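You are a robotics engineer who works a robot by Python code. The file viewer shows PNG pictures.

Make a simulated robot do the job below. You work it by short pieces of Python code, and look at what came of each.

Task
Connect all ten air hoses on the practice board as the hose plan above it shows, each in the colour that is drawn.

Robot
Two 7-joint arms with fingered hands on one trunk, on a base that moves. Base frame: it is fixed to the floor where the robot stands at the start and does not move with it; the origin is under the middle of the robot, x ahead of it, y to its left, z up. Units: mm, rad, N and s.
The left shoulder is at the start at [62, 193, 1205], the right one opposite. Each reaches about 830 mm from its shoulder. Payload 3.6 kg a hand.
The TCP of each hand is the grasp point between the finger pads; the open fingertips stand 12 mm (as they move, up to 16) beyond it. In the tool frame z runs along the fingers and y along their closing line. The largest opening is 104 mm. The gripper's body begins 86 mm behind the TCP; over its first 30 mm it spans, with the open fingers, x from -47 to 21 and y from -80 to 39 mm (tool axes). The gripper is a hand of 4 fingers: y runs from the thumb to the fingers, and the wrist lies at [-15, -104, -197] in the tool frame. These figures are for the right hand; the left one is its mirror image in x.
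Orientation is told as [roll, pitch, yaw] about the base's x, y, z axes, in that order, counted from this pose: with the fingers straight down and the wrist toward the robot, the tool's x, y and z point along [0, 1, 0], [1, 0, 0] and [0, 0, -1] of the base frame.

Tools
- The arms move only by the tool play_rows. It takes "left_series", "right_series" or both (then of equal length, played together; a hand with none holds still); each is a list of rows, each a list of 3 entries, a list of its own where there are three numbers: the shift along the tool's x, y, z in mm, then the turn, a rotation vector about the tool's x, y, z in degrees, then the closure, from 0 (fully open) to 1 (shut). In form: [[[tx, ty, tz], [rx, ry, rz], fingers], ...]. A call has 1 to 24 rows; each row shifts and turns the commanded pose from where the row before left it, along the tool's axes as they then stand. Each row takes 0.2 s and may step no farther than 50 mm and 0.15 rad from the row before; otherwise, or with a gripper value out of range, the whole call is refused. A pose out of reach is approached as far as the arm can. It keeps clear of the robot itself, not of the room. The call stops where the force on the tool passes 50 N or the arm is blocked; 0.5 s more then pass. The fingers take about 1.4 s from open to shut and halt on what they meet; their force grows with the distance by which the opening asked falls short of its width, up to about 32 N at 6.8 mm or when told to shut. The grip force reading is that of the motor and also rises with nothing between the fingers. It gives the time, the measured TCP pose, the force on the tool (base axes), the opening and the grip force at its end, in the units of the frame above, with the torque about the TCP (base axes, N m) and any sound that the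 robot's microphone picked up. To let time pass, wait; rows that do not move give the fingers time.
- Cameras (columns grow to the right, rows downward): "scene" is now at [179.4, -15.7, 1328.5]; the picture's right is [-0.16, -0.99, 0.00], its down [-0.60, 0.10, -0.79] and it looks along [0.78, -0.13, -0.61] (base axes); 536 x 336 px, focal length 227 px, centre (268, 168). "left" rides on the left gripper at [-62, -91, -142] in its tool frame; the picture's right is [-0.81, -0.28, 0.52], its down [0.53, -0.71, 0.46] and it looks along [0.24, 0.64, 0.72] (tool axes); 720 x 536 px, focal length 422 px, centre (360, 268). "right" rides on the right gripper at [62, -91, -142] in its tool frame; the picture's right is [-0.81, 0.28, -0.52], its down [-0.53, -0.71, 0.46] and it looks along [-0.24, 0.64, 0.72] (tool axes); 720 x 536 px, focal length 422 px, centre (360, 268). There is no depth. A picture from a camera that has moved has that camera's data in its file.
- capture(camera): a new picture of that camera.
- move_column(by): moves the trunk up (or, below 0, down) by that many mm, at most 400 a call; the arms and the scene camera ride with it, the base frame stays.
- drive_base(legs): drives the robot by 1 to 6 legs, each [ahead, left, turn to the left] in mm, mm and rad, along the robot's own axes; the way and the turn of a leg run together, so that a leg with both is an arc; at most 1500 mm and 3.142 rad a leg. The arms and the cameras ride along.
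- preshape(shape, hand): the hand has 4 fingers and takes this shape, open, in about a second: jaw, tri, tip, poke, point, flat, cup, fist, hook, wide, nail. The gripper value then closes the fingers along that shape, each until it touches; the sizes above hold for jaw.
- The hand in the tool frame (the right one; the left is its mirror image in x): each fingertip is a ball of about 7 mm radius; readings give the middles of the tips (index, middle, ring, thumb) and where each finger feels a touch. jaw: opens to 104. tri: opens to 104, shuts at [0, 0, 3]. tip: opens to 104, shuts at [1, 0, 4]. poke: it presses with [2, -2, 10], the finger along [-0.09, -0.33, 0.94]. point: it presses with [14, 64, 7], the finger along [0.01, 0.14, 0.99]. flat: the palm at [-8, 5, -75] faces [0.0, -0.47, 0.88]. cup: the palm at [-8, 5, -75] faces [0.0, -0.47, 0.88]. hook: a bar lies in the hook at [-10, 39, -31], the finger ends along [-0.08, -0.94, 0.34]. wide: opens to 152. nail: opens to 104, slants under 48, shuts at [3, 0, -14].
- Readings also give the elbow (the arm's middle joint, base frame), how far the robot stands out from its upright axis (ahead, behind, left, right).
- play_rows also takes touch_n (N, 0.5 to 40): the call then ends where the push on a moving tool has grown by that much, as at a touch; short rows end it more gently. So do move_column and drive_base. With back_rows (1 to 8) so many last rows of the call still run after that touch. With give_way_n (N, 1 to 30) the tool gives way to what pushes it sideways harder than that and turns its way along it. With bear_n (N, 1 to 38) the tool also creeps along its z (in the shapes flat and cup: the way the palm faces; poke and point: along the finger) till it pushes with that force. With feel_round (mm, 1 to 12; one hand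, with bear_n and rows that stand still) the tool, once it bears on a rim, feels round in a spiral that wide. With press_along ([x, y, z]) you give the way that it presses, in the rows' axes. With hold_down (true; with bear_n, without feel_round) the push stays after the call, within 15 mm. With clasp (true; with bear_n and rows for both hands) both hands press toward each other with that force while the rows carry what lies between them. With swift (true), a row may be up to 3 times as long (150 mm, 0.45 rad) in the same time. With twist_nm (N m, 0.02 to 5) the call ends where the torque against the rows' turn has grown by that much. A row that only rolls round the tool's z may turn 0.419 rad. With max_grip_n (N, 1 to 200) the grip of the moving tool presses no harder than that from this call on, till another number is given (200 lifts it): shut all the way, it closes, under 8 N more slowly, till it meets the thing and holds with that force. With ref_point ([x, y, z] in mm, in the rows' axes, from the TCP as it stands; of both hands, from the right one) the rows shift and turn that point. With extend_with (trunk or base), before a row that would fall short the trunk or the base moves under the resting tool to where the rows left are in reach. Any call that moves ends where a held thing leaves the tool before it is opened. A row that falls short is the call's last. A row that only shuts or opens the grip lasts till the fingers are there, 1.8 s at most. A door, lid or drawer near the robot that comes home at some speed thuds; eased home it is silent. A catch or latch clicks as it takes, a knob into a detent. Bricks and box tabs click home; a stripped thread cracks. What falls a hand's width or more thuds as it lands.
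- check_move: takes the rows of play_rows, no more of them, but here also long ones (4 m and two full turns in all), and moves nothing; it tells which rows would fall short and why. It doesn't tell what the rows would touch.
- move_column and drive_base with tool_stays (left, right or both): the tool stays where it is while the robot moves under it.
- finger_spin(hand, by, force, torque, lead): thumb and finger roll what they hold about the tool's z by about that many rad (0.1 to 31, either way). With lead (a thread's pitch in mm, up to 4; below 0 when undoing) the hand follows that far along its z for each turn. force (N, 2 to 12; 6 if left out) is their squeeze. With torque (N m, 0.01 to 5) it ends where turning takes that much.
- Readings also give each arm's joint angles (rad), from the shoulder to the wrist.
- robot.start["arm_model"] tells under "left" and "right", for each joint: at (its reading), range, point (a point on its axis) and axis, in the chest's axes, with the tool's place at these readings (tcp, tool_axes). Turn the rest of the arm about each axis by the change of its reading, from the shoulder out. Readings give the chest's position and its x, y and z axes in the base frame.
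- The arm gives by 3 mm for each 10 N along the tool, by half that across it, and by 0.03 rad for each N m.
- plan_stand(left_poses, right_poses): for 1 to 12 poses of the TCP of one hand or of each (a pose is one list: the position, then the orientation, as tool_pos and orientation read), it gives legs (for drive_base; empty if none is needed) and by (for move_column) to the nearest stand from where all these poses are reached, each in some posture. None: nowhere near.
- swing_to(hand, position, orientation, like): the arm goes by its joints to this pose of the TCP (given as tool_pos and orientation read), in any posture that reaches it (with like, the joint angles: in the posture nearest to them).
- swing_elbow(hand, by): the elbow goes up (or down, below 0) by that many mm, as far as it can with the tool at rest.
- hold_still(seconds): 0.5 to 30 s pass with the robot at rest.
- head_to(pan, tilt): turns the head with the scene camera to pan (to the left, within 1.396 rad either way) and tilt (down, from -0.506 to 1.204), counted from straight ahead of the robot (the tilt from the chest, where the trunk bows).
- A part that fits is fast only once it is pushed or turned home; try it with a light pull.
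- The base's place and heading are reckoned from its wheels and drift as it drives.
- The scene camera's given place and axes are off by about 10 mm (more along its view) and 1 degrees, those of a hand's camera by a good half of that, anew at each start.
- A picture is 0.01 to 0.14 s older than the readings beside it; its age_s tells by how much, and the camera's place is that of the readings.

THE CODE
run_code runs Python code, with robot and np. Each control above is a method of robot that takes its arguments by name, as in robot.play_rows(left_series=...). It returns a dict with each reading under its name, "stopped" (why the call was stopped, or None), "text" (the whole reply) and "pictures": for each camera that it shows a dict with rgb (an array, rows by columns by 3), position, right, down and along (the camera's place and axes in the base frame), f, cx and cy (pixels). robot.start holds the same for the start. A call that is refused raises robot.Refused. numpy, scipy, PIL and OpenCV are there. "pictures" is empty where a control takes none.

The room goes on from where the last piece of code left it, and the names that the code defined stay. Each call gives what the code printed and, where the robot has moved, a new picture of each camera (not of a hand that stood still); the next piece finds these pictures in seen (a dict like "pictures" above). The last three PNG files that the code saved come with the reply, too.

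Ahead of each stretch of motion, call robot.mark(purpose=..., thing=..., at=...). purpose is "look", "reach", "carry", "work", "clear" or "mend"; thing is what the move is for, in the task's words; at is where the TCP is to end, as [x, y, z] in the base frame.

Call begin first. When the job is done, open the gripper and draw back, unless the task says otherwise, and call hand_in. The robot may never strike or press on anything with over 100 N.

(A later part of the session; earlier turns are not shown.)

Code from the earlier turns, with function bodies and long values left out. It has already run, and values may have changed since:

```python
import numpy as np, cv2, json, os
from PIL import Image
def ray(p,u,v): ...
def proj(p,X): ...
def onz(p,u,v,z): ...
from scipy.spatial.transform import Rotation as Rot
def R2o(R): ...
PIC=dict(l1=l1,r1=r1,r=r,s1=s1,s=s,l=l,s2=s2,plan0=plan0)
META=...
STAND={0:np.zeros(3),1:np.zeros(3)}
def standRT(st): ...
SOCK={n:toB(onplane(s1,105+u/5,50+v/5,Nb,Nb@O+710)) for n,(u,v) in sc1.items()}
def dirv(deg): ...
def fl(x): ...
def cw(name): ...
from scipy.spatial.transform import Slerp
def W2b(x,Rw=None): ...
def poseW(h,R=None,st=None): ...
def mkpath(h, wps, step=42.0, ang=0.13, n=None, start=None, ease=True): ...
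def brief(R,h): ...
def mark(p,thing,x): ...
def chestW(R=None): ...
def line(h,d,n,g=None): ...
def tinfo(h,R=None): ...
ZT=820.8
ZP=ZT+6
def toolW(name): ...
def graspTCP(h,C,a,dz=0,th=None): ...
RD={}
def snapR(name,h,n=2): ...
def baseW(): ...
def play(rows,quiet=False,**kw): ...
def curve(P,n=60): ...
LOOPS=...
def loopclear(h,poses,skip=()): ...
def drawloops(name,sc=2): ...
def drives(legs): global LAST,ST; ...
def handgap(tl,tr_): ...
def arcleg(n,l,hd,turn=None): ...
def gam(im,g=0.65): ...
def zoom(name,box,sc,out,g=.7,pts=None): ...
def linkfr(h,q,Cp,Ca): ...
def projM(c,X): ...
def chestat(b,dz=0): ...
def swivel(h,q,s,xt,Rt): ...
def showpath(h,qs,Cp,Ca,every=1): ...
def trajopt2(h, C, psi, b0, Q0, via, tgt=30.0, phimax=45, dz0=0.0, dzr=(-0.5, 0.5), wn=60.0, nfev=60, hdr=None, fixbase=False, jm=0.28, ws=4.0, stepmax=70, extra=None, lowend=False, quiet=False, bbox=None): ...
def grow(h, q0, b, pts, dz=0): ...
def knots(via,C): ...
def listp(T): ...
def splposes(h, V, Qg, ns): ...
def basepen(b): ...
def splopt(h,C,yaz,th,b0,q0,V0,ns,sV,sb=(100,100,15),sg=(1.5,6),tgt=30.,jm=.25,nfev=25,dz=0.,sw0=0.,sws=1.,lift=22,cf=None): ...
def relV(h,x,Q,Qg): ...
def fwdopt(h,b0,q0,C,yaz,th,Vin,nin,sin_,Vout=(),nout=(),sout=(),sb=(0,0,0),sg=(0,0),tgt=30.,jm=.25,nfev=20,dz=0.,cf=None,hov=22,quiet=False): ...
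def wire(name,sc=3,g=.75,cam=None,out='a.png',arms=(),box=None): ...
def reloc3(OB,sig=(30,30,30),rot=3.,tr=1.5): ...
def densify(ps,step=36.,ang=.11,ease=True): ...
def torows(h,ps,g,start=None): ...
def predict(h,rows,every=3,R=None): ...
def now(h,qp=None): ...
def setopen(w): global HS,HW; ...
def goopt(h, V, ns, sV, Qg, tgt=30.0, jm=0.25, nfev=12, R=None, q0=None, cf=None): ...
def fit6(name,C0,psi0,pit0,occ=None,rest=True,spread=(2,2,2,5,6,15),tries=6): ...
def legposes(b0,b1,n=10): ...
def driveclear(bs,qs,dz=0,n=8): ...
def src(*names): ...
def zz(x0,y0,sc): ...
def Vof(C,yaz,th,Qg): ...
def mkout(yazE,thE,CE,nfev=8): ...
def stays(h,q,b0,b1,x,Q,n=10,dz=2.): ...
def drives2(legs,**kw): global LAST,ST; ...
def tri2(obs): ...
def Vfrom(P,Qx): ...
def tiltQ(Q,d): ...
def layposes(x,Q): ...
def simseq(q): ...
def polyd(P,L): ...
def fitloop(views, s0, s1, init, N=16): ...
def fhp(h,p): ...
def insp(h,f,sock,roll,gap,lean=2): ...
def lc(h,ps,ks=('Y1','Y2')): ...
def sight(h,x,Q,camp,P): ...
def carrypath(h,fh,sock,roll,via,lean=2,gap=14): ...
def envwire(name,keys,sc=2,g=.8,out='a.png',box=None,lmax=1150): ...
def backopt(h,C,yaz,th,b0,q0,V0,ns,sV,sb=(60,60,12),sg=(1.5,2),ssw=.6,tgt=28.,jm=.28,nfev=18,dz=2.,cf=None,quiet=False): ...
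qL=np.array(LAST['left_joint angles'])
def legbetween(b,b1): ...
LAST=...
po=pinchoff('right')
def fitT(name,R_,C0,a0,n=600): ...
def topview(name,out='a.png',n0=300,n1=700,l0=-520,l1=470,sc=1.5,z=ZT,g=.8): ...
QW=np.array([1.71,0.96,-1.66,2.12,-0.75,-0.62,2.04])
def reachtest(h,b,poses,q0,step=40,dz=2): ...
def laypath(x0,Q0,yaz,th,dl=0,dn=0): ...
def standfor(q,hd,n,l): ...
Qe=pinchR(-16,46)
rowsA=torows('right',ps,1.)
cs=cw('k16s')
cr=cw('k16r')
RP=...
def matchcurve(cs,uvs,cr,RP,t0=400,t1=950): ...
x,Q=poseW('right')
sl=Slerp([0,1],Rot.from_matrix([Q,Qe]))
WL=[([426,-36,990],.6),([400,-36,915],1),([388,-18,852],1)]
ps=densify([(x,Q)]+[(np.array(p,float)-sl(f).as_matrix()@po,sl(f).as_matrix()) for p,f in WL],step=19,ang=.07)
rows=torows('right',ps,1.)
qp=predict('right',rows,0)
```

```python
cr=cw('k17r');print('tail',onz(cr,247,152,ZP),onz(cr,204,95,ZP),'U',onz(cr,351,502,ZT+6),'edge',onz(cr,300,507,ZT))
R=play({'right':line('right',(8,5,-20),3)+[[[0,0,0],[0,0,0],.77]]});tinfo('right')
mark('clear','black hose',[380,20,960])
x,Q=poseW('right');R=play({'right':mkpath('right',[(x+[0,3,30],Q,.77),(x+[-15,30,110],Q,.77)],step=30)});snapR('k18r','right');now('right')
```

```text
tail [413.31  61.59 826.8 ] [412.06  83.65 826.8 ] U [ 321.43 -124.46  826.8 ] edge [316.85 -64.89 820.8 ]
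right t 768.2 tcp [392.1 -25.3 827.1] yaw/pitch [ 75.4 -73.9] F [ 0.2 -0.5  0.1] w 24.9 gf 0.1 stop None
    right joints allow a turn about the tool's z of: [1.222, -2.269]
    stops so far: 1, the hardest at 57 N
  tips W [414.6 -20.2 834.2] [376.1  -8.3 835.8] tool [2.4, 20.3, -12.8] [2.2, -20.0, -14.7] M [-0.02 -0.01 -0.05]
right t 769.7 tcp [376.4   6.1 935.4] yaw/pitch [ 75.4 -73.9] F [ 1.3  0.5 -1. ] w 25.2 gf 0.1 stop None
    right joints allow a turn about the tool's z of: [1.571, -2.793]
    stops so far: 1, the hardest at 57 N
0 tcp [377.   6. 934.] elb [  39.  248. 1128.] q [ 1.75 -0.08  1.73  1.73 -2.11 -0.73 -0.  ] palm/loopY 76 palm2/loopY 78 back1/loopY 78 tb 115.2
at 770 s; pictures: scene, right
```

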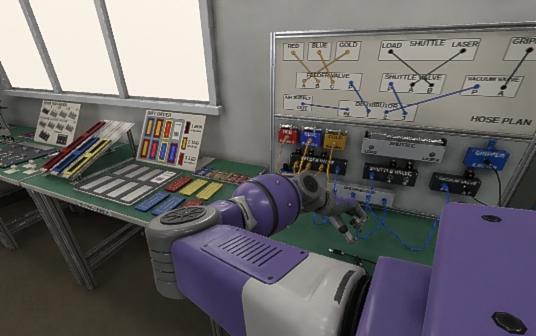

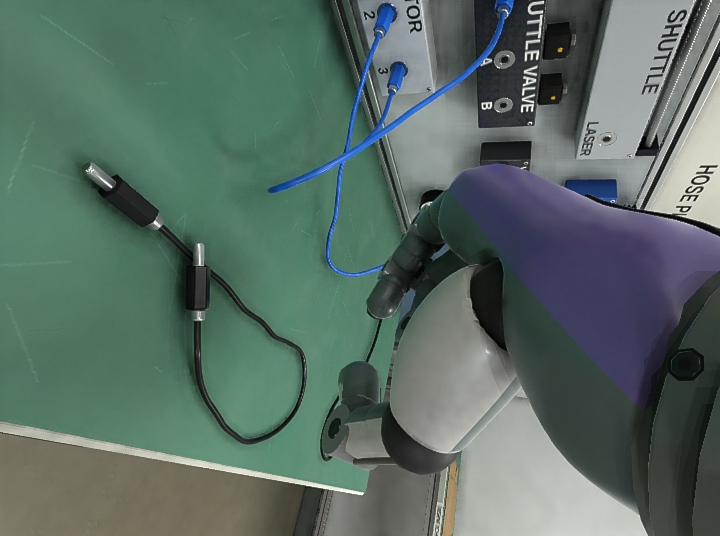

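```python
cr=cw('k18r');T1=onz(cr,131,201,ZP);print('tail',T1,onz(cr,90,168,ZP),'other',onz(cr,198,287,ZP+1),onz(cr,199,246,ZP+2))
print([onz(cr,*p,ZT+3).round(0)[:2] for p in [(165,230),(215,277),(270,330),(302,352),(295,410),(248,441),(205,395),(197,330)]])
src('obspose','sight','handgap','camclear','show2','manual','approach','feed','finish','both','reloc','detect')
```

```text
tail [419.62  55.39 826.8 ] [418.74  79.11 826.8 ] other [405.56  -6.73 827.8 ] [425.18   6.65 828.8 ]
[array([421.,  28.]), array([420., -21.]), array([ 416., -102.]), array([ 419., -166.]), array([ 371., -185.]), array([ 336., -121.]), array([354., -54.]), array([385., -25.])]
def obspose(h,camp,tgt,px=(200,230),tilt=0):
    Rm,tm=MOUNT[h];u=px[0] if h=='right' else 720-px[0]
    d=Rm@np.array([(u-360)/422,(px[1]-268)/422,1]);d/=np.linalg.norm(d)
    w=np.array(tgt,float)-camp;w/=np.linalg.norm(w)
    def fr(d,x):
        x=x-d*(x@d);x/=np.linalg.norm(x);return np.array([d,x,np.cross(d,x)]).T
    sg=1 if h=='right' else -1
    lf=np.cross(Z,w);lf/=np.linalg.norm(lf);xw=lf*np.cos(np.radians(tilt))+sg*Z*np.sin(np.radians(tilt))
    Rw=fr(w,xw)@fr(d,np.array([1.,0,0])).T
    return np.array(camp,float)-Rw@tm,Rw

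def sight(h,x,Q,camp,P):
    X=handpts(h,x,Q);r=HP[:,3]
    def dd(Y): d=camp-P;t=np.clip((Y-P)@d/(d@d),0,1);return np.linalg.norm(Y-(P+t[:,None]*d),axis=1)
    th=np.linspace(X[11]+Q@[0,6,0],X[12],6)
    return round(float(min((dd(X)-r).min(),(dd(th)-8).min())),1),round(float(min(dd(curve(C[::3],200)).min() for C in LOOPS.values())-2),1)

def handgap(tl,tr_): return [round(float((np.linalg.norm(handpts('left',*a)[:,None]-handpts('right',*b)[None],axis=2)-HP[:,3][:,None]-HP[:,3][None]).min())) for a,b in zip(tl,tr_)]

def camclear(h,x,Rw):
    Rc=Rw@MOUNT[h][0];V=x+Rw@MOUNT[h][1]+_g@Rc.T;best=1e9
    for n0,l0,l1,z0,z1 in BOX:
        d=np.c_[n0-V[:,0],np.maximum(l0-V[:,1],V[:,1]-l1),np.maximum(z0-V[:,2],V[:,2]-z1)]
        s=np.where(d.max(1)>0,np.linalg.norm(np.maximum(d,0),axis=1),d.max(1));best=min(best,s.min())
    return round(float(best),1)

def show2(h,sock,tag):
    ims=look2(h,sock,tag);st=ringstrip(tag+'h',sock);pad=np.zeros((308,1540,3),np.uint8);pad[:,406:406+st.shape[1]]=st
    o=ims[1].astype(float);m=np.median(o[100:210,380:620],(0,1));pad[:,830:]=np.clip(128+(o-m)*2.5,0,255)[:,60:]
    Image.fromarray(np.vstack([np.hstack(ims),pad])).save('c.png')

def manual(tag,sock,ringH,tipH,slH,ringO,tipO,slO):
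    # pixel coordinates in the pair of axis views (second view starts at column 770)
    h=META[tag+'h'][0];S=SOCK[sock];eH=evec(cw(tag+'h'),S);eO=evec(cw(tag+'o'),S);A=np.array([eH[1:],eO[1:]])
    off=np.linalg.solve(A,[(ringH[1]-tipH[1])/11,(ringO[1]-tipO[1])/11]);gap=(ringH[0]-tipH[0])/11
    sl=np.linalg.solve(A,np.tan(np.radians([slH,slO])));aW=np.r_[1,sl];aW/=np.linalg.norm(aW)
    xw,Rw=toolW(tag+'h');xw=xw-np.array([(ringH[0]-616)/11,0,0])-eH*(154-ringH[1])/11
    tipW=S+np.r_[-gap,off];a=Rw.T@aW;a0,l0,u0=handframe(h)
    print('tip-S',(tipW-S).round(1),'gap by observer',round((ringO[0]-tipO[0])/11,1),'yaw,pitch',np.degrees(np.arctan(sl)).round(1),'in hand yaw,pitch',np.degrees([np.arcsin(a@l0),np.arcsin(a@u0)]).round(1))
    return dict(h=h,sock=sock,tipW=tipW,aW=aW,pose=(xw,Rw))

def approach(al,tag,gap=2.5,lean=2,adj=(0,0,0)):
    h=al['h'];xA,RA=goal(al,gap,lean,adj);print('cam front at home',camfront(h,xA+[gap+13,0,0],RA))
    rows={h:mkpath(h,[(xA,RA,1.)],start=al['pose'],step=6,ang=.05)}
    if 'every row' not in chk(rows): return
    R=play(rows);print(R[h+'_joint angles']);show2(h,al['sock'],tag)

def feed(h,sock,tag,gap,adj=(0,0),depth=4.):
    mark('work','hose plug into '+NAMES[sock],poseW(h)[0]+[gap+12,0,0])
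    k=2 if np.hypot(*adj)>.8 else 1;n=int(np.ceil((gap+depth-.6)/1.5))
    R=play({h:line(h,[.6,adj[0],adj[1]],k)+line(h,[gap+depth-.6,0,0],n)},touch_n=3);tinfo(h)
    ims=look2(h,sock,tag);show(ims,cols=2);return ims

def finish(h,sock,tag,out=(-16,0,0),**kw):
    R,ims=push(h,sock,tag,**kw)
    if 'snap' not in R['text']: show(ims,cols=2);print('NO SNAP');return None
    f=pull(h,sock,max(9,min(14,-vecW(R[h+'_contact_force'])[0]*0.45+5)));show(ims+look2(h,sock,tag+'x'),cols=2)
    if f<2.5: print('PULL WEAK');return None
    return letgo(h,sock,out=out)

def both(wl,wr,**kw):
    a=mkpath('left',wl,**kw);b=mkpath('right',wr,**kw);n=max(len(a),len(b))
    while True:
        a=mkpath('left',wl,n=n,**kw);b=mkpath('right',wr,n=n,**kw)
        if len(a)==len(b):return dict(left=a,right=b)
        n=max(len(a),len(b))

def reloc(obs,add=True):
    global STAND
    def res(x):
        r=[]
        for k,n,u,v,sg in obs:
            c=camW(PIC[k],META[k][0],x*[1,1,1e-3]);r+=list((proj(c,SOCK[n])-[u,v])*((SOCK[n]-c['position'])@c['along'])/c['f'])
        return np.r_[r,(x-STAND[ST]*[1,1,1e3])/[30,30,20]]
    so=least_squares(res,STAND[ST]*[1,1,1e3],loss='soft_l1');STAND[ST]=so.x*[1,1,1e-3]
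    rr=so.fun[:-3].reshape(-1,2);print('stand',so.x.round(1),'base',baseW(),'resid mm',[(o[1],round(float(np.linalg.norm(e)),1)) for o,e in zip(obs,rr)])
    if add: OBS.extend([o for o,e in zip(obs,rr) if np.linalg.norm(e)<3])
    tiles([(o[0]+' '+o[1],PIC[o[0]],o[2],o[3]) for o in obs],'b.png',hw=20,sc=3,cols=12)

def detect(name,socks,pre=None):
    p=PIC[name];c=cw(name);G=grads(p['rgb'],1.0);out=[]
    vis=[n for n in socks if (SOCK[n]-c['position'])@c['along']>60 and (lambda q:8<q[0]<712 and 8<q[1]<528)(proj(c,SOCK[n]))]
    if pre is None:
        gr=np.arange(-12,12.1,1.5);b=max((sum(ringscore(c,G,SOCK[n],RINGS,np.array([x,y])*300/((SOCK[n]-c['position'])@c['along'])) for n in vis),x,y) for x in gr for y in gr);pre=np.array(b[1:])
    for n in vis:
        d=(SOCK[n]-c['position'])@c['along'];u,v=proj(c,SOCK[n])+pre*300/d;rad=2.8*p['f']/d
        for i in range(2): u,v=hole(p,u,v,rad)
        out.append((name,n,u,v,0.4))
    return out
at 770 s; pictures: none, as the robot has not moved
```

```python
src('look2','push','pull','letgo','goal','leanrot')
bF=np.array([5,-25,0.]);Cb,Ab=chestat(bF,2);h='right'
xg,Rg=graspTCP(h,np.array([419.6,55.4,ZP]),dirv(92),1);xh=xg+[-10,-40,150]
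qs,m,j,er=reachtest(h,bF,[(xh,Rg)],QW,step=15);q0=qs[-1]
x1,R1=insp(h,fhp(h,10),'sA',35,-12)
for s in (-1.2,-.9,-.6,-.3,0,.3,.6,.9,1.2):
    q,e=swivel(h,q0,s,Ab.T@(xh-Cb),Ab.T@Rg);qs,m,j,er=reachtest(h,bF,[(xg,Rg),(xg+[0,0,60],Rg),(x1+[-60,0,0],R1),(x1,R1)],q,step=15)
    print(s,q.round(2),'elbow',linkfr(h,q,Cb,Ab)[2][3].round(0),m,j,er,qs[-1].round(2))
qR=np.array(LAST['right_joint angles']);b1=np.array([-235,-25,0.])
for b in legposes(baseW(),b1,6): print(b.round(0),linkfr(h,qR,*chestat(b,2))[0].round(0),linkfr('left',qL,*chestat(b,2))[0].round(0))
driveclear([baseW(),b1],{'left':qL,'right':qR})
```

```text
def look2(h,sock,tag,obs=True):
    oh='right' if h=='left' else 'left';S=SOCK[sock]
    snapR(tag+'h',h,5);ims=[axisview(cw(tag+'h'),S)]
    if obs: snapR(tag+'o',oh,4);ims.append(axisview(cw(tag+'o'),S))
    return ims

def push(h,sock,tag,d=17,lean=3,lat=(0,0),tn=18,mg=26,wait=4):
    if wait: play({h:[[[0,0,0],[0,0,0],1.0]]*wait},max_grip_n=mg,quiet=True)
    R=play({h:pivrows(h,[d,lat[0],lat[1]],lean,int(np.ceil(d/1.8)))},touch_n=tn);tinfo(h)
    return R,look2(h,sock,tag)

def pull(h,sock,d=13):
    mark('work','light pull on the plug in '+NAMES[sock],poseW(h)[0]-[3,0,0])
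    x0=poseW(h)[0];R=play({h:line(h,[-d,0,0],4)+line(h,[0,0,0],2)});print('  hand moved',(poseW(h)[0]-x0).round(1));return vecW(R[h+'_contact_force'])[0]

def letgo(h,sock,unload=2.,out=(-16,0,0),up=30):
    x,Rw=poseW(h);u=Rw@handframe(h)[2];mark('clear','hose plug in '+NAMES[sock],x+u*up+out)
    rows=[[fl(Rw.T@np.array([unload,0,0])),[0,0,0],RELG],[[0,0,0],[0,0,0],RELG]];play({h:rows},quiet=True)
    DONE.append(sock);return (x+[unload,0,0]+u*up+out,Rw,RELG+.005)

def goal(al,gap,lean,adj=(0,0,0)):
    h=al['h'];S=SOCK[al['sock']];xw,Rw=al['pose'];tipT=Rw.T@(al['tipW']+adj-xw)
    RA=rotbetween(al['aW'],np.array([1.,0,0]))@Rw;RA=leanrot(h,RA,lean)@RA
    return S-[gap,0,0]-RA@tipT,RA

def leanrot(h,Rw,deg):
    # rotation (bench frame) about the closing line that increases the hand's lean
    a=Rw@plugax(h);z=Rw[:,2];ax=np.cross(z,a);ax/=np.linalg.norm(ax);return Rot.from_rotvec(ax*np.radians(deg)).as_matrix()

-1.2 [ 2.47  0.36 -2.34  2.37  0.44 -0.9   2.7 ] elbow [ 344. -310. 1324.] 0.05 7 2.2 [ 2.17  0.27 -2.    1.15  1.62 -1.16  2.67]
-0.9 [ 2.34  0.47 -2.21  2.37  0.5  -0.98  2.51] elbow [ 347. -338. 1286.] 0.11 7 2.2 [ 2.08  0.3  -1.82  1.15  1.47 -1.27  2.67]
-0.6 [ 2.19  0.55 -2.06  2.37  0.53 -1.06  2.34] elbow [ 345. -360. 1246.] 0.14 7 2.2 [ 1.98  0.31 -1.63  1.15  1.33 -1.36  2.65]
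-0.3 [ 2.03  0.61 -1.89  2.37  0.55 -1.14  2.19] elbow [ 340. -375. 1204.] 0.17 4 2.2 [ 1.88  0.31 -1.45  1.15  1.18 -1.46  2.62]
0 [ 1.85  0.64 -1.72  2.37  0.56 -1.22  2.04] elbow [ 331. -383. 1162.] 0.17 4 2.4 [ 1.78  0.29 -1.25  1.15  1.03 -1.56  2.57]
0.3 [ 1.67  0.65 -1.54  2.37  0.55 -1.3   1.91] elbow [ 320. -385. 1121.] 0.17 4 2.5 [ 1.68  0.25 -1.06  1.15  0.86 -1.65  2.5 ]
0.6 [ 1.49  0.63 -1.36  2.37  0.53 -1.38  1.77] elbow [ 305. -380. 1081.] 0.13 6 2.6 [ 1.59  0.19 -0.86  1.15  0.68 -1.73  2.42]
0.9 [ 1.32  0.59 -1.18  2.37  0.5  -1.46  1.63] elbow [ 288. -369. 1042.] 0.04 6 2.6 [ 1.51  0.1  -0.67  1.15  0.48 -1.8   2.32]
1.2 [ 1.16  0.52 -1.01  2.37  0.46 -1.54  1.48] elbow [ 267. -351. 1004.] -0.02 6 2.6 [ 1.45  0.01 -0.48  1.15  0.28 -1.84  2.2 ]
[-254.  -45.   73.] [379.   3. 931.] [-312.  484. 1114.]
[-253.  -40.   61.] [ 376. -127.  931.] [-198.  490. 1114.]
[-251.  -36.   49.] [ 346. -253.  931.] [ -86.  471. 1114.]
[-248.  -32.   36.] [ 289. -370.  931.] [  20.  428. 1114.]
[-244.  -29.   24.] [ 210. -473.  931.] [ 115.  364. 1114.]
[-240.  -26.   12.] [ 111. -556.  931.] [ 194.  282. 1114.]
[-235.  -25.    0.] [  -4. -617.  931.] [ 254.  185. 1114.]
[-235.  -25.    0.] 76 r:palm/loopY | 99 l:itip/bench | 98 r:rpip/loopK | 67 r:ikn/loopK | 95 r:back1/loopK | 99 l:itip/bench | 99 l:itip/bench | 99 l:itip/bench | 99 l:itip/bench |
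at 770 s; pictures: none, as the robot has not moved
```

```python
mark('reach','plug of the black hose for SHUTTLE VALVE A',xg)
R=drives([arcleg(-220,-25,0)])
LAST=robot.head_to(pan=-0.1,tilt=0.55);snapR('k19s','scene');wire('k19s',sc=3);now('right')
QS=swivel(h,q0,0.15,Ab.T@(xh-Cb),Ab.T@Rg)[0];Cp,Ca=chestW();showpath(h,np.linspace(LAST['right_joint angles'],QS,11),Cp,Ca,1)
```

```text
drive None [-218.9  -19.4   -1.2]
0 tcp [  -4. -616.  936.] elb [ 138. -225. 1129.] q [ 1.75 -0.08  1.73  1.73 -2.11 -0.73 -0.  ] itip/bench 99 mtip/bench 99 rtip/bench 99 tb 301.0
0 tcp [  -4. -616.  936.] elb [ 138. -225. 1129.] q [ 1.75 -0.08  1.73  1.73 -2.11 -0.73 -0.  ] itip/bench 99 mtip/bench 99 rtip/bench 99 tb 301.0
1 tcp [  20. -683. 1062.] elb [ 139. -248. 1139.] q [ 1.75 -0.01  1.39  1.79 -1.84 -0.79  0.19] itip/bench 99 mpip/bench 99 ipip/bench 99 tb 387.5
2 tcp [  49. -711. 1215.] elb [ 138. -267. 1149.] q [ 1.75  0.07  1.06  1.86 -1.57 -0.84  0.39] itip/bench 99 mtip/bench 99 rtip/bench 99 tb 482.0
3 tcp [  85. -680. 1379.] elb [ 136. -284. 1158.] q [ 1.75  0.14  0.72  1.92 -1.31 -0.89  0.59] itip/bench 99 mtip/bench 99 rtip/bench 99 tb 592.3
4 tcp [ 130. -583. 1521.] elb [ 134. -298. 1164.] q [ 1.76  0.21  0.39  1.98 -1.04 -0.94  0.79] itip/bench 99 mtip/bench 99 mpip/bench 99 tb 681.5
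5 tcp [ 183. -430. 1605.] elb [ 131. -310. 1167.] q [ 1.76  0.29  0.05  2.05 -0.78 -1.    0.99] itip/bench 99 mtip/bench 99 rtip/bench 99 tb 723.2
6 tcp [ 239. -253. 1604.] elb [ 126. -323. 1167.] q [ 1.76  0.36 -0.28  2.11 -0.51 -1.05  1.18] itip/bench 99 mpip/bench 99 rpip/bench 99 tb 705.2
7 tcp [ 283.  -92. 1512.] elb [ 121. -336. 1165.] q [ 1.76  0.43 -0.62  2.18 -0.24 -1.1   1.38] itip/bench 99 ikn/bench 99 rkn/bench 99 tb 627.9
8 tcp [ 298.   16. 1349.] elb [ 113. -351. 1160.] q [ 1.76  0.5  -0.95  2.24  0.02 -1.16  1.58] itip/bench 99 mtip/bench 99 rtip/bench 99 tb 492.6
9 tcp [ 268.   50. 1152.] elb [ 103. -367. 1153.] q [ 1.76  0.58 -1.29  2.3   0.29 -1.21  1.78] itip/bench 99 ikn/bench 99 thenar/bench 99 tb 327.6
10 tcp [185.  11. 972.] elb [  90. -386. 1147.] q [ 1.76  0.65 -1.63  2.37  0.55 -1.26  1.98] itip/bench 99 mtip/bench 99 rtip/bench 99 tb 188.4
at 775 s; pictures: scene, right, left, a.png
```

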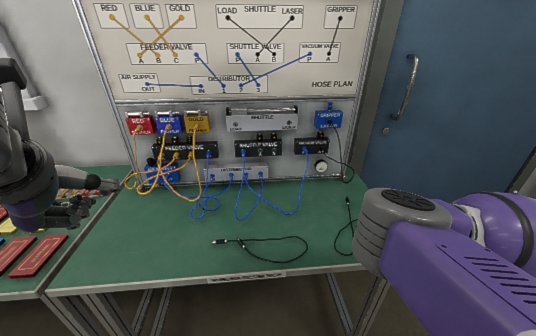

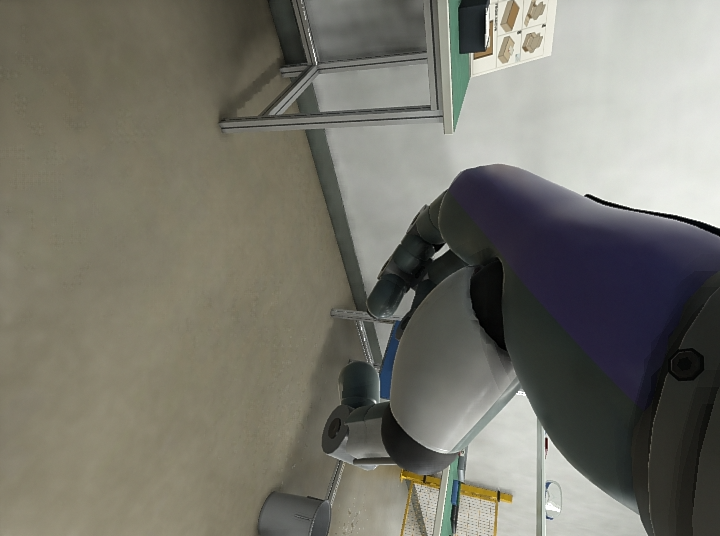

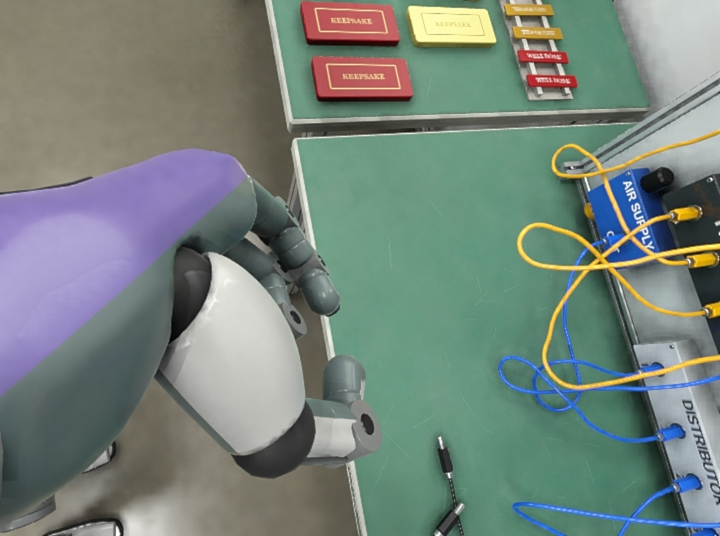

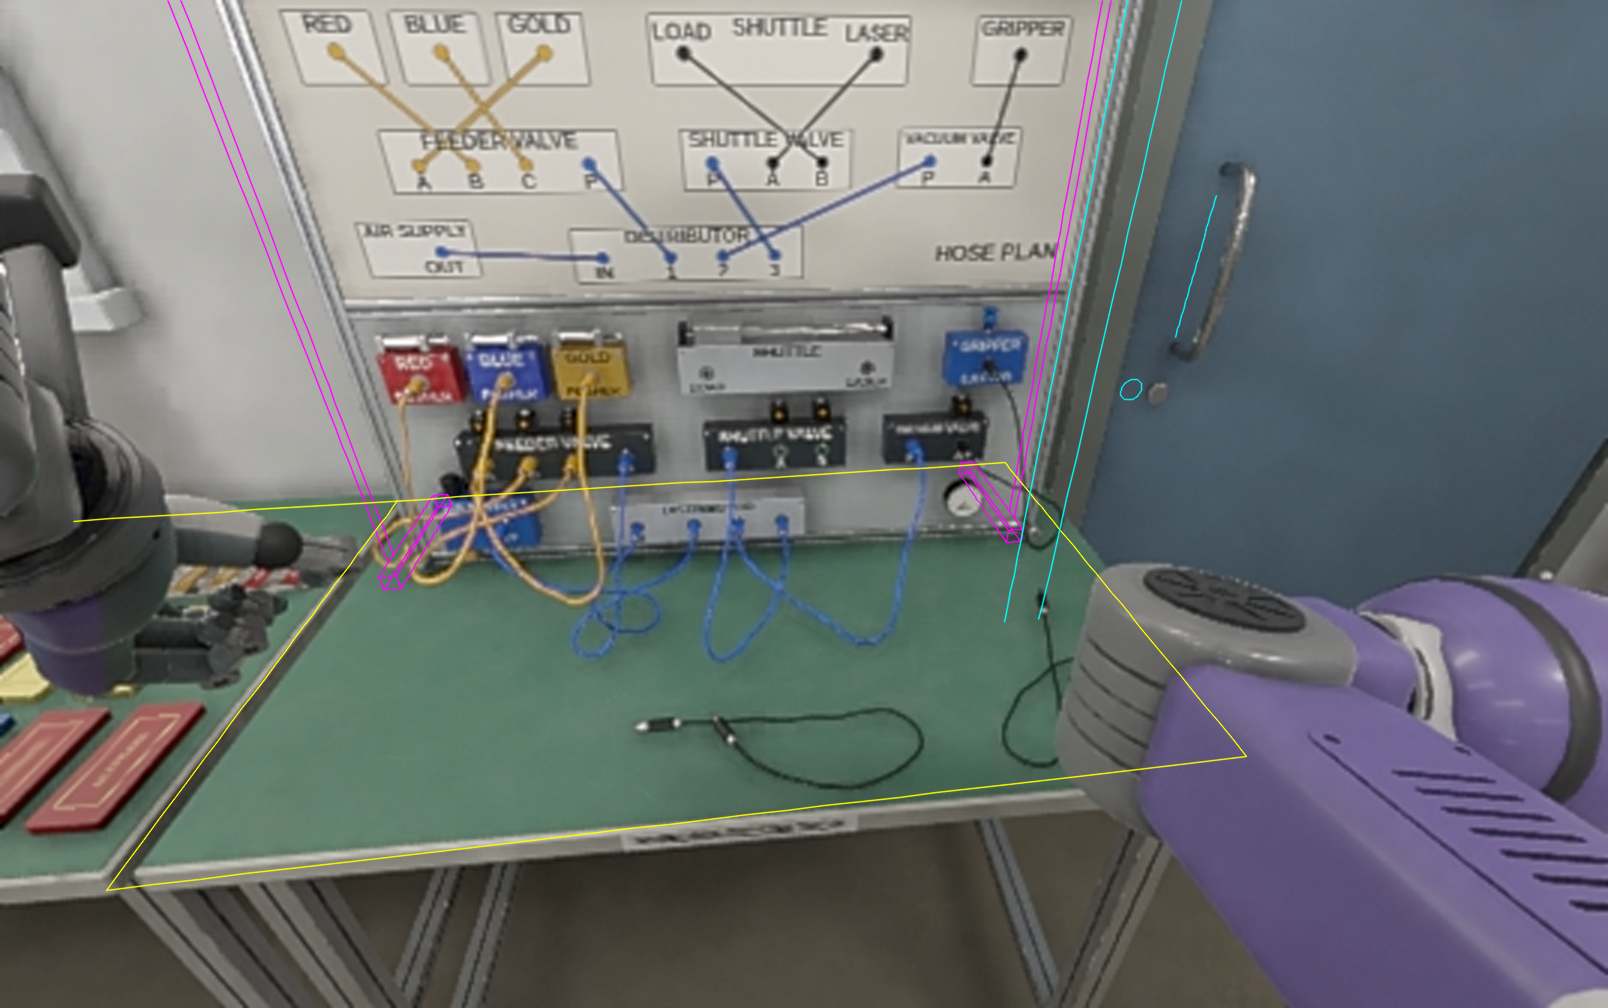

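```python
f=zz(0,0,3)
_=reloc3([('k19s',f(706,372),'LOAD'),('k19s',f(867,368),'LASER'),('k19s',f(780,454),'sA'),('k19s',f(822,451),'sB'),('k19s',f(133,873),(320,469,ZT)),('k19s',f(1157,393),('nlock','llock','zlock'))])
xs=xh+[5,-55,20];qs,m,j,er=reachtest(h,bF,[(xs,Rg)],QS,step=15);QS2=qs[-1];Cp,Ca=chestW();x,Q=linkfr(h,QS2,Cp,Ca)[:2];print(QS2.round(2),x,handgap([poseW('left')],[(x,Q)]))
xb,Qb=W2b(x,Q)
try:
    R=robot.swing_to(hand='right',position=fl(xb),orientation=fl(R2o(Qb)),like=fl(QS2));LAST=R;brief(R,'right');now('right',QS2)
except robot.Refused as e: print('refused',e)
```

```text
base [-218.9  -19.4   -1.2] -> [-221.8  -25.3    0.5] resid [1.7 0.3 1.2 0.6 2.1 1.2] cam [ 5.5 -1.2  0.4  0.   0.   1. ]
[ 1.82  0.87 -1.6   2.44  0.66 -1.15  1.87] [186.01 -38.65 991.67] [205]
right t 781.9 tcp [185.5 -39.2 991.5] yaw/pitch [92.2  0.2] F [ 0.3 -1.  -0.5] w 25.2 gf 0.0 stop None
    stops so far: 1, the hardest at 57 N
0 tcp [186. -40. 991.] elb [  58. -438. 1161.] q [ 1.78  0.87 -1.56  2.44  0.66 -1.18  1.85] itip/bench 99 mtip/bench 99 rtip/bench 99 tb 205.2
  joints - predicted [-0.04  0.    0.05  0.    0.01 -0.02 -0.02] elbow off 7.9
at 782 s; pictures: scene, right
```

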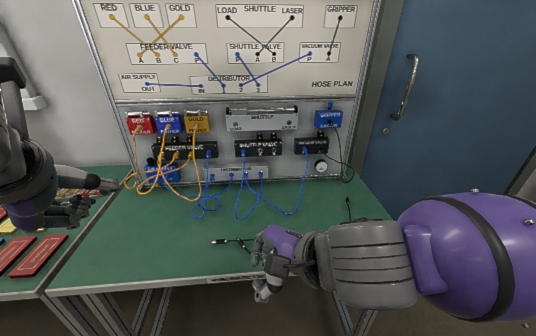

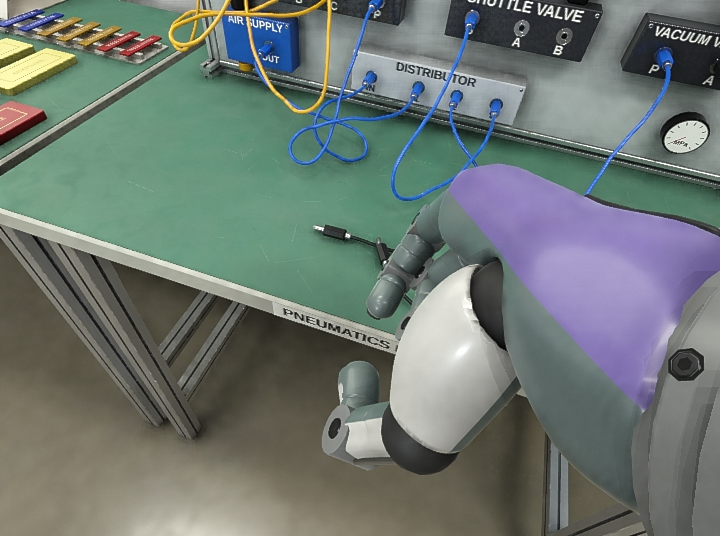

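```python
snapR('k20l','left');snapR('k20r','right');snapR('k20s','scene');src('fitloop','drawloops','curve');print({k:SOCK[k].round(0).tolist() for k in SOCK})
```

```text
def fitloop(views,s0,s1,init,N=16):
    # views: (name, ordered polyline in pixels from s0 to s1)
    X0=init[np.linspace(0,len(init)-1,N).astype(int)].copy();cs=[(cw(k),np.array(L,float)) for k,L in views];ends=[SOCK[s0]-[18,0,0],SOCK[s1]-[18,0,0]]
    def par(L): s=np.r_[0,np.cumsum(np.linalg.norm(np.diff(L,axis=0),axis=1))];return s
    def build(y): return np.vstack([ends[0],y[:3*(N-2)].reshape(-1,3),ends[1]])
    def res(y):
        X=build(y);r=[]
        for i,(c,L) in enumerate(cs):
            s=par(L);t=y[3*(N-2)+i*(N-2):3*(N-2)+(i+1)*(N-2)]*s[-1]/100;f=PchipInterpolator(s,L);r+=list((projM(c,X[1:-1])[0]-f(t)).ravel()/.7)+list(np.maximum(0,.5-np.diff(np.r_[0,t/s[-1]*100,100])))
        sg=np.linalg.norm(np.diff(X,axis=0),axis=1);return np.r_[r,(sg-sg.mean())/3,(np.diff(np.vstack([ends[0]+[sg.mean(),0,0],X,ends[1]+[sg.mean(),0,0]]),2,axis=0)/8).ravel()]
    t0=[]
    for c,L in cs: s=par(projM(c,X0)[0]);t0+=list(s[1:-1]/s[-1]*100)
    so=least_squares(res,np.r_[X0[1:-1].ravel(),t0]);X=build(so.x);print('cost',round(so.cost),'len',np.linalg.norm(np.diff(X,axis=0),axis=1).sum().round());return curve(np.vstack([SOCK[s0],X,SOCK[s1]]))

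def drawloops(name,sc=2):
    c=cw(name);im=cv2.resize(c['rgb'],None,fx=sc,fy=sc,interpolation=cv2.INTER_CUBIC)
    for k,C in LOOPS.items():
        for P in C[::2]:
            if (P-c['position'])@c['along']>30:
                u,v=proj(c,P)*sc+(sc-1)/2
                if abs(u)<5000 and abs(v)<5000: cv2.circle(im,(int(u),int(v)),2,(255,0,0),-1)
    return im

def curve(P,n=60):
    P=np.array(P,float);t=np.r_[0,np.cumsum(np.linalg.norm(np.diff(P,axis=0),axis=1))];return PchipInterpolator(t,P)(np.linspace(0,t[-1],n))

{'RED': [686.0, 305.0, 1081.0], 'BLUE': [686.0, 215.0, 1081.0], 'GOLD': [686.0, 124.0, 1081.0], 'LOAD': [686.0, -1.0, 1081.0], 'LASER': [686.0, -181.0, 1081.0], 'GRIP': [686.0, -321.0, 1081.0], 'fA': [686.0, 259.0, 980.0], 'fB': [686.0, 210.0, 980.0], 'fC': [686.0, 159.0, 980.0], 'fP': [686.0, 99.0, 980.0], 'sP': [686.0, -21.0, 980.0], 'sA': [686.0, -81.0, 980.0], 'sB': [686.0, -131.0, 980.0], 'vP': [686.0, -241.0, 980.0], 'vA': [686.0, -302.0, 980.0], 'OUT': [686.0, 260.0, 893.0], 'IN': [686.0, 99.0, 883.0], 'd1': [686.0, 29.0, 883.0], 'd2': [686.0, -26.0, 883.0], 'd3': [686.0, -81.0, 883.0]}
at 782 s; pictures: none, as the robot has not moved
```

```python
zoom('k20l',(480,110,720,430),4,'a.png',g=.9);zoom('k20s',(110,110,230,225),9,'b.png',g=.8)
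Image.fromarray(drawloops('k20l')).save('c.png')
```

```text
at 782 s; pictures: a.png, b.png, c.png
```

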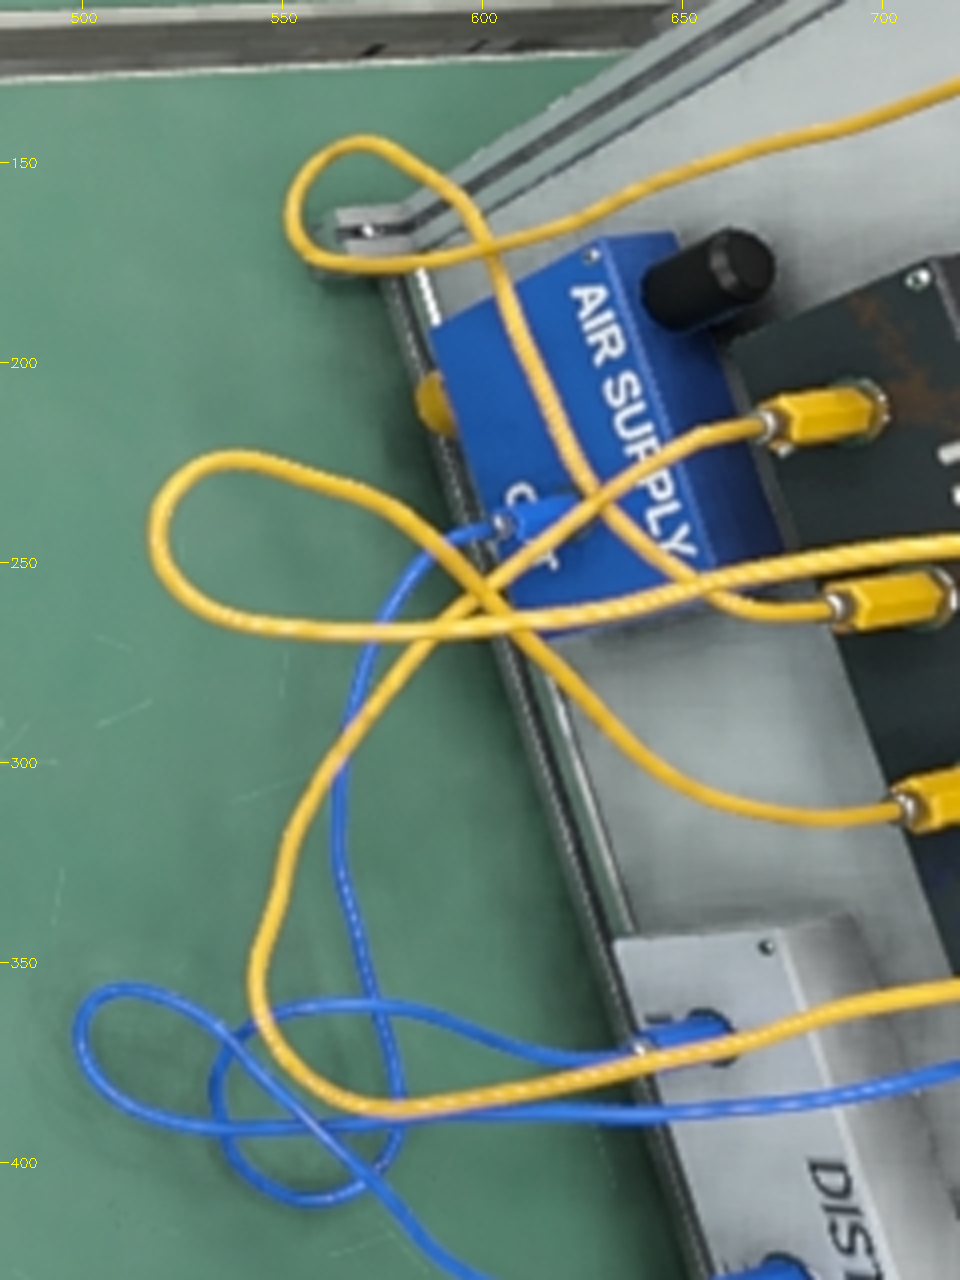

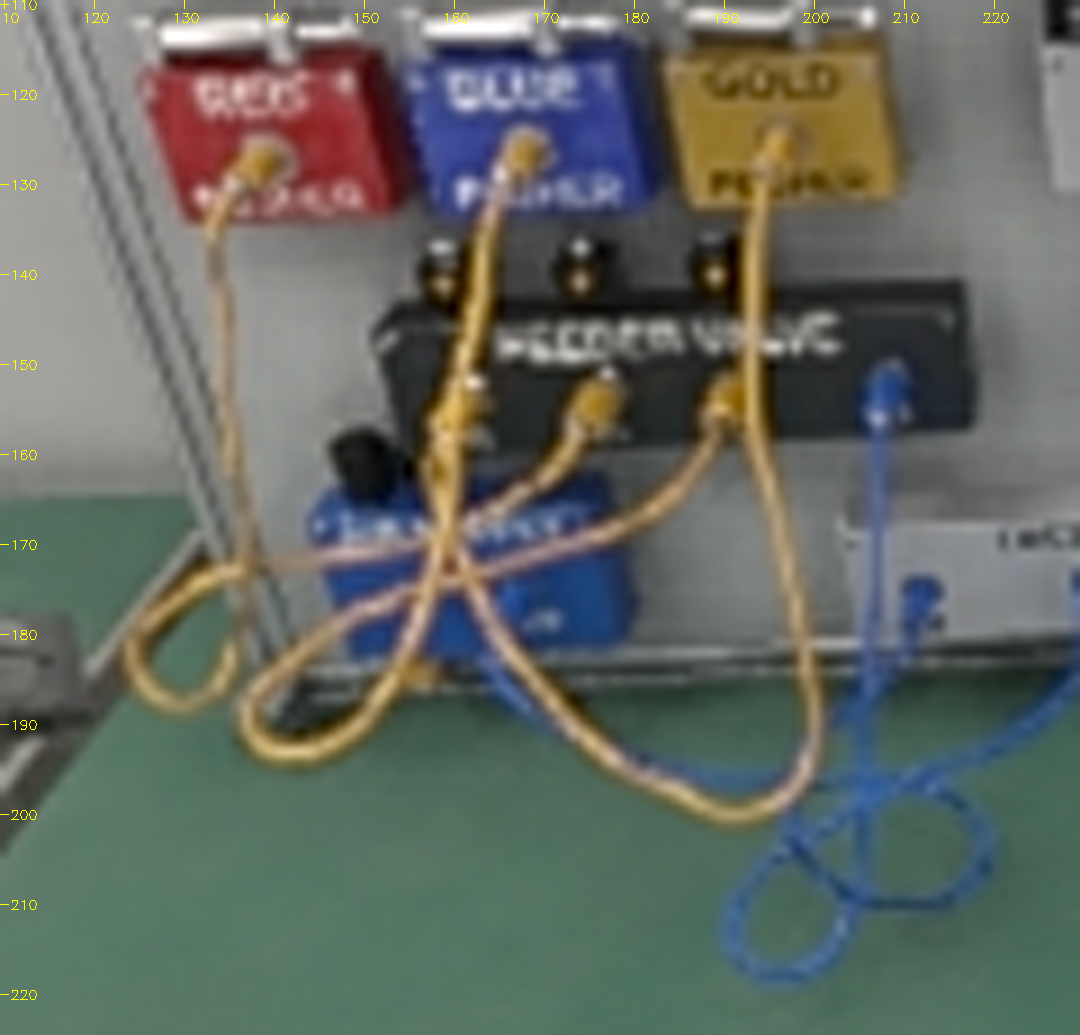

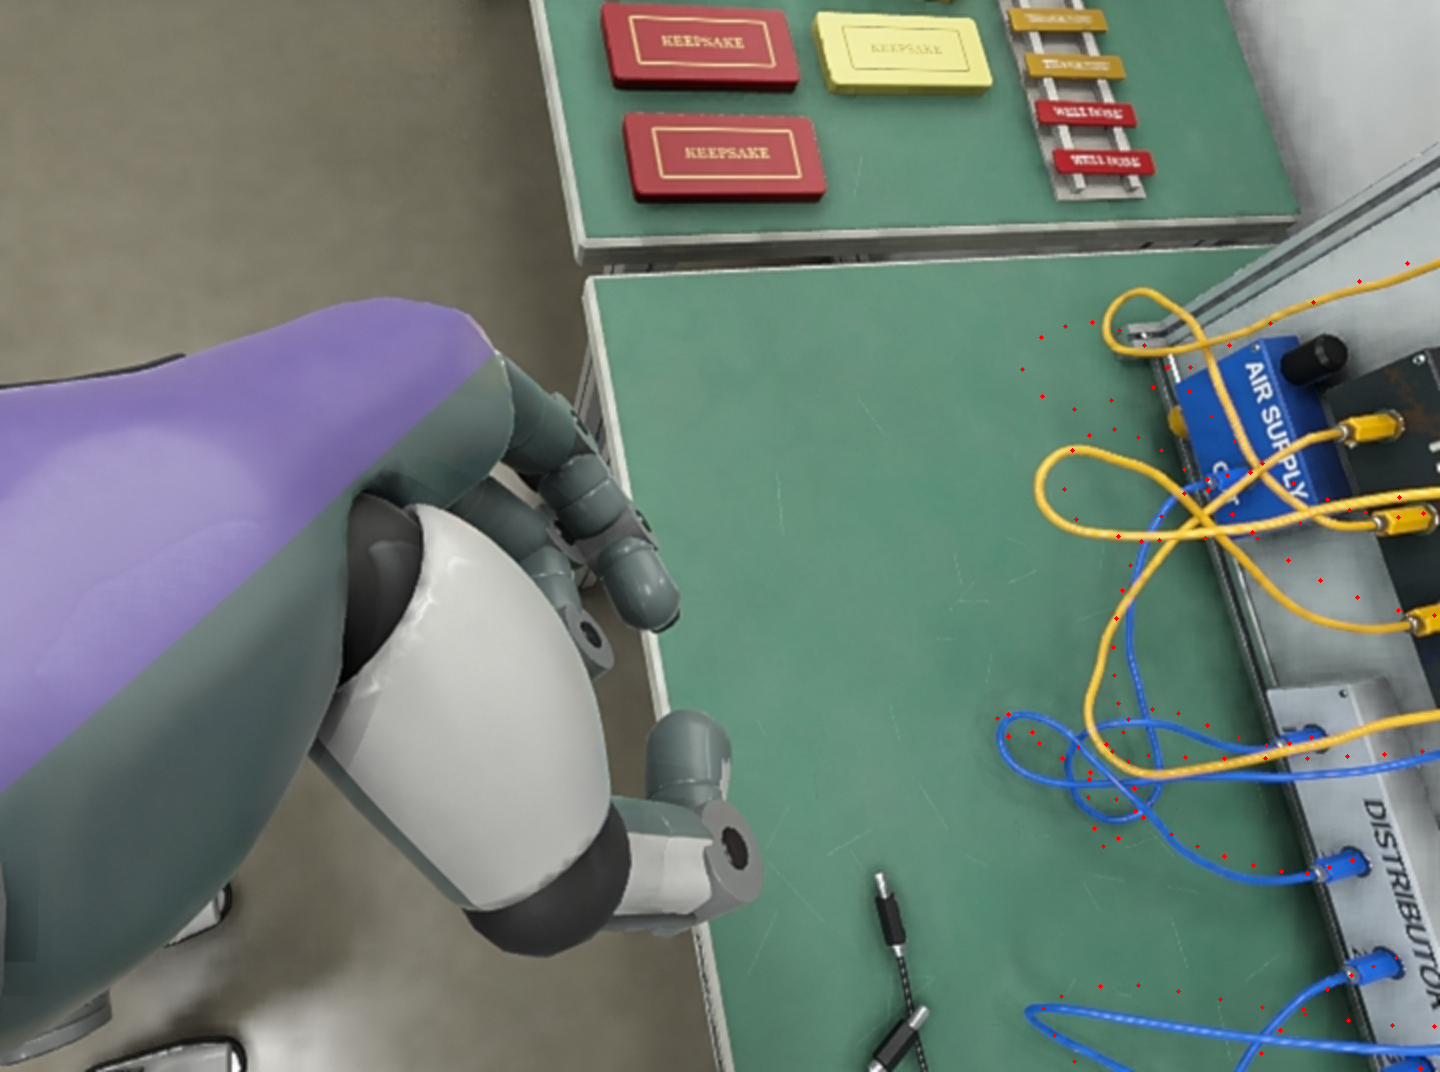

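```python
a=zz(480,110,4);b=zz(110,110,9);cl=cw('k20l')
def ends(s): return [proj(cl,SOCK[s]-[18,0,0]),proj(cl,SOCK[s]-[45,0,0])]
L3=ends('GOLD')+[a(*p) for p in [(955,990),(750,1035),(550,1085),(400,1110),(300,1075),(257,980),(285,850),(345,745),(440,625),(600,495),(700,435),(770,425),(830,415)]]
S3=[b(*p) for p in [(775,148),(760,190),(752,300),(755,430),(790,570),(817,700),(800,785),(735,817),(630,775),(530,680),(465,580),(440,490),(448,430),(460,405)]]
init=curve([SOCK['GOLD'],[600,124,1070],[520,110,1000],[500,140,960],[560,220,965],[640,259,980],SOCK['fA']])
LOOPS['Y3']=fitloop([('k20l',L3),('k20s',S3)],'GOLD','fA',init)
L2=ends('BLUE')+[a(*p) for p in [(955,545),(700,585),(500,625),(300,630),(190,600),(157,530),(190,470),(250,458),(380,500),(490,595),(600,715),(720,800),(830,820),(900,808),(950,798)]]
S2=[b(*p) for p in [(522,155),(500,190),(480,300),(452,450),(440,580),(400,680),(350,735),(290,752),(247,720),(280,665),(360,610),(480,572),(620,530),(690,475),(718,420),(728,400)]]
LOOPS['Y2']=fitloop([('k20l',L2),('k20s',S2)],'BLUE','fC',LOOPS['Y2'])
L1=ends('RED')+[a(*p) for p in [(955,85),(760,145),(600,210),(480,252),(360,268),(297,230),(310,170),(365,143),(460,200),(505,300),(560,440),(620,525),(720,600),(790,613),(840,608),(890,600)]]
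S1=[b(*p) for p in [(258,162),(228,190),(215,250),(228,400),(243,560),(235,660),(180,707),(130,660),(160,605),(230,572),(350,560),(470,525),(550,470),(580,425),(597,403)]]
LOOPS['Y1']=fitloop([('k20l',L1),('k20s',S1)],'RED','fB',LOOPS['Y1'])
for k in('Y1','Y2','Y3'): print(k,LOOPS[k].min(0).round(0),LOOPS[k].max(0).round(0))
Image.fromarray(drawloops('k20r')).save('a.png')
print(loopclear('left',[linkfr('left',np.array(LAST['left_joint angles']),*chestat(bF,2))[:2]]))
# earlier observer places
for k in PIC:
    if k.endswith('po') and k in RD:
        hh=k[:-1]+'h';xw,Rw=toolW(hh);S=min(SOCK,key=lambda s:np.linalg.norm(SOCK[s]-xw));c=cw(k);d=c['position']-SOCK[S];Rm,t=standRT(STAND[META[k][1]]);xx,yy,aa=RD[k]['robot x, y, heading']
        print(k,META[k][0],S,'cam',c['position'].round(0),'dist',np.linalg.norm(d).round(),'az',np.degrees(np.arctan2(d[1],-d[0])).round(),'el',np.degrees(np.arcsin(d[2]/np.linalg.norm(d))).round(),'px',proj(c,SOCK[S]).round(),'base',(Rm@[xx,yy,0]+t)[:2].round(),np.round(RD[k][META[k][0]+'_joint angles'],2))
```

```text
cost 18 len 481.0
cost 32 len 483.0
cost 40 len 447.0
Y1 [605. 210. 904.] [ 686.  370. 1081.]
Y2 [476. 159. 971.] [ 686.  267. 1081.]
Y3 [519. 112. 901.] [ 686.  259. 1081.]
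{'Y1': (173, 0), 'B2': (202, 0), 'B1': (257, 0), 'B3': (344, 0), 'Y2': (98, 0), 'K1': (468, 0), 'B4': (257, 0), 'Y3': (139, 0)}
y1po left fB cam [ 445.  560. 1021.] dist 427.0 az 55.0 el 6.0 px [553. 255.] base [ 76. 303.] [ 0.68  1.06 -0.48  1.84 -0.43  0.34  1.72]
y2po left fC cam [273. 429. 940.] dist 495.0 az 33.0 el -5.0 px [438. 173.] base [ -0. 192.] [ 0.95  1.38 -1.34  2.11 -1.55 -0.58  2.58]
b2po right vP cam [ 383. -539. 1024.] dist 427.0 az -44.0 el 6.0 px [178. 262.] base [  31. -324.] [ 0.63  1.03 -0.5   2.01 -1.12  0.02  2.36]
k1po right vA cam [ 429. -538. 1023.] dist 351.0 az -43.0 el 7.0 px [190. 275.] base [  76. -320.] [ 0.63  1.03 -0.5   2.   -1.12  0.02  2.35]
k2po right GRIP cam [ 429. -537. 1024.] dist 341.0 az -40.0 el -10.0 px [251. 157.] base [  75. -320.] [ 0.63  1.03 -0.5   2.   -1.12  0.02  2.35]
b3po right fP cam [ 431. -141. 1018.] dist 352.0 az -43.0 el 6.0 px [202. 243.] base [56.  5.] [ 0.98  0.98 -0.94  1.98 -0.48 -0.2   1.74]
b4po right d1 cam [ 264. -252.  939.] dist 510.0 az -34.0 el 6.0 px [200. 236.] base [56.  5.] [ 0.06  1.46 -0.65  2.14 -1.7  -0.74  2.89]
b5po left d2 cam [327. 242. 941.] dist 452.0 az 37.0 el 7.0 px [517. 234.] base [56.  5.] [ 0.95  1.39 -1.34  2.12 -1.55 -0.57  2.57]
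b6po right sP cam [ 439. -196. 1042.] dist 309.0 az -35.0 el 12.0 px [201. 238.] base [  18. -138.] [ 1.66  0.79 -1.64  1.9  -0.34 -0.63  1.85]
y3po right BLUE cam [ 300. -135.  977.] dist 531.0 az -42.0 el -11.0 px [203. 234.] base [  18. -138.] [ 1.61  0.61 -2.03  2.1  -1.08 -1.21  2.27]
b7po right d3 cam [ 272. -395.  898.] dist 520.0 az -37.0 el 2.0 px [214. 248.] base [  18. -138.] [ 1.49  1.31 -2.1   1.95 -1.74 -0.94  2.8 ]
g1po right fA cam [343. -44. 991.] dist 458.0 az -42.0 el 1.0 px [201. 237.] base [  5. -60.] [ 1.58  0.6  -1.77  2.01 -0.74 -0.91  1.88]
g2po right GOLD cam [ 374. -156. 1068.] dist 419.0 az -42.0 el -2.0 px [201. 238.] base [  5. -60.] [ 1.71  0.96 -1.66  2.12 -0.75 -0.62  2.04]
at 782 s; pictures: a.png
```

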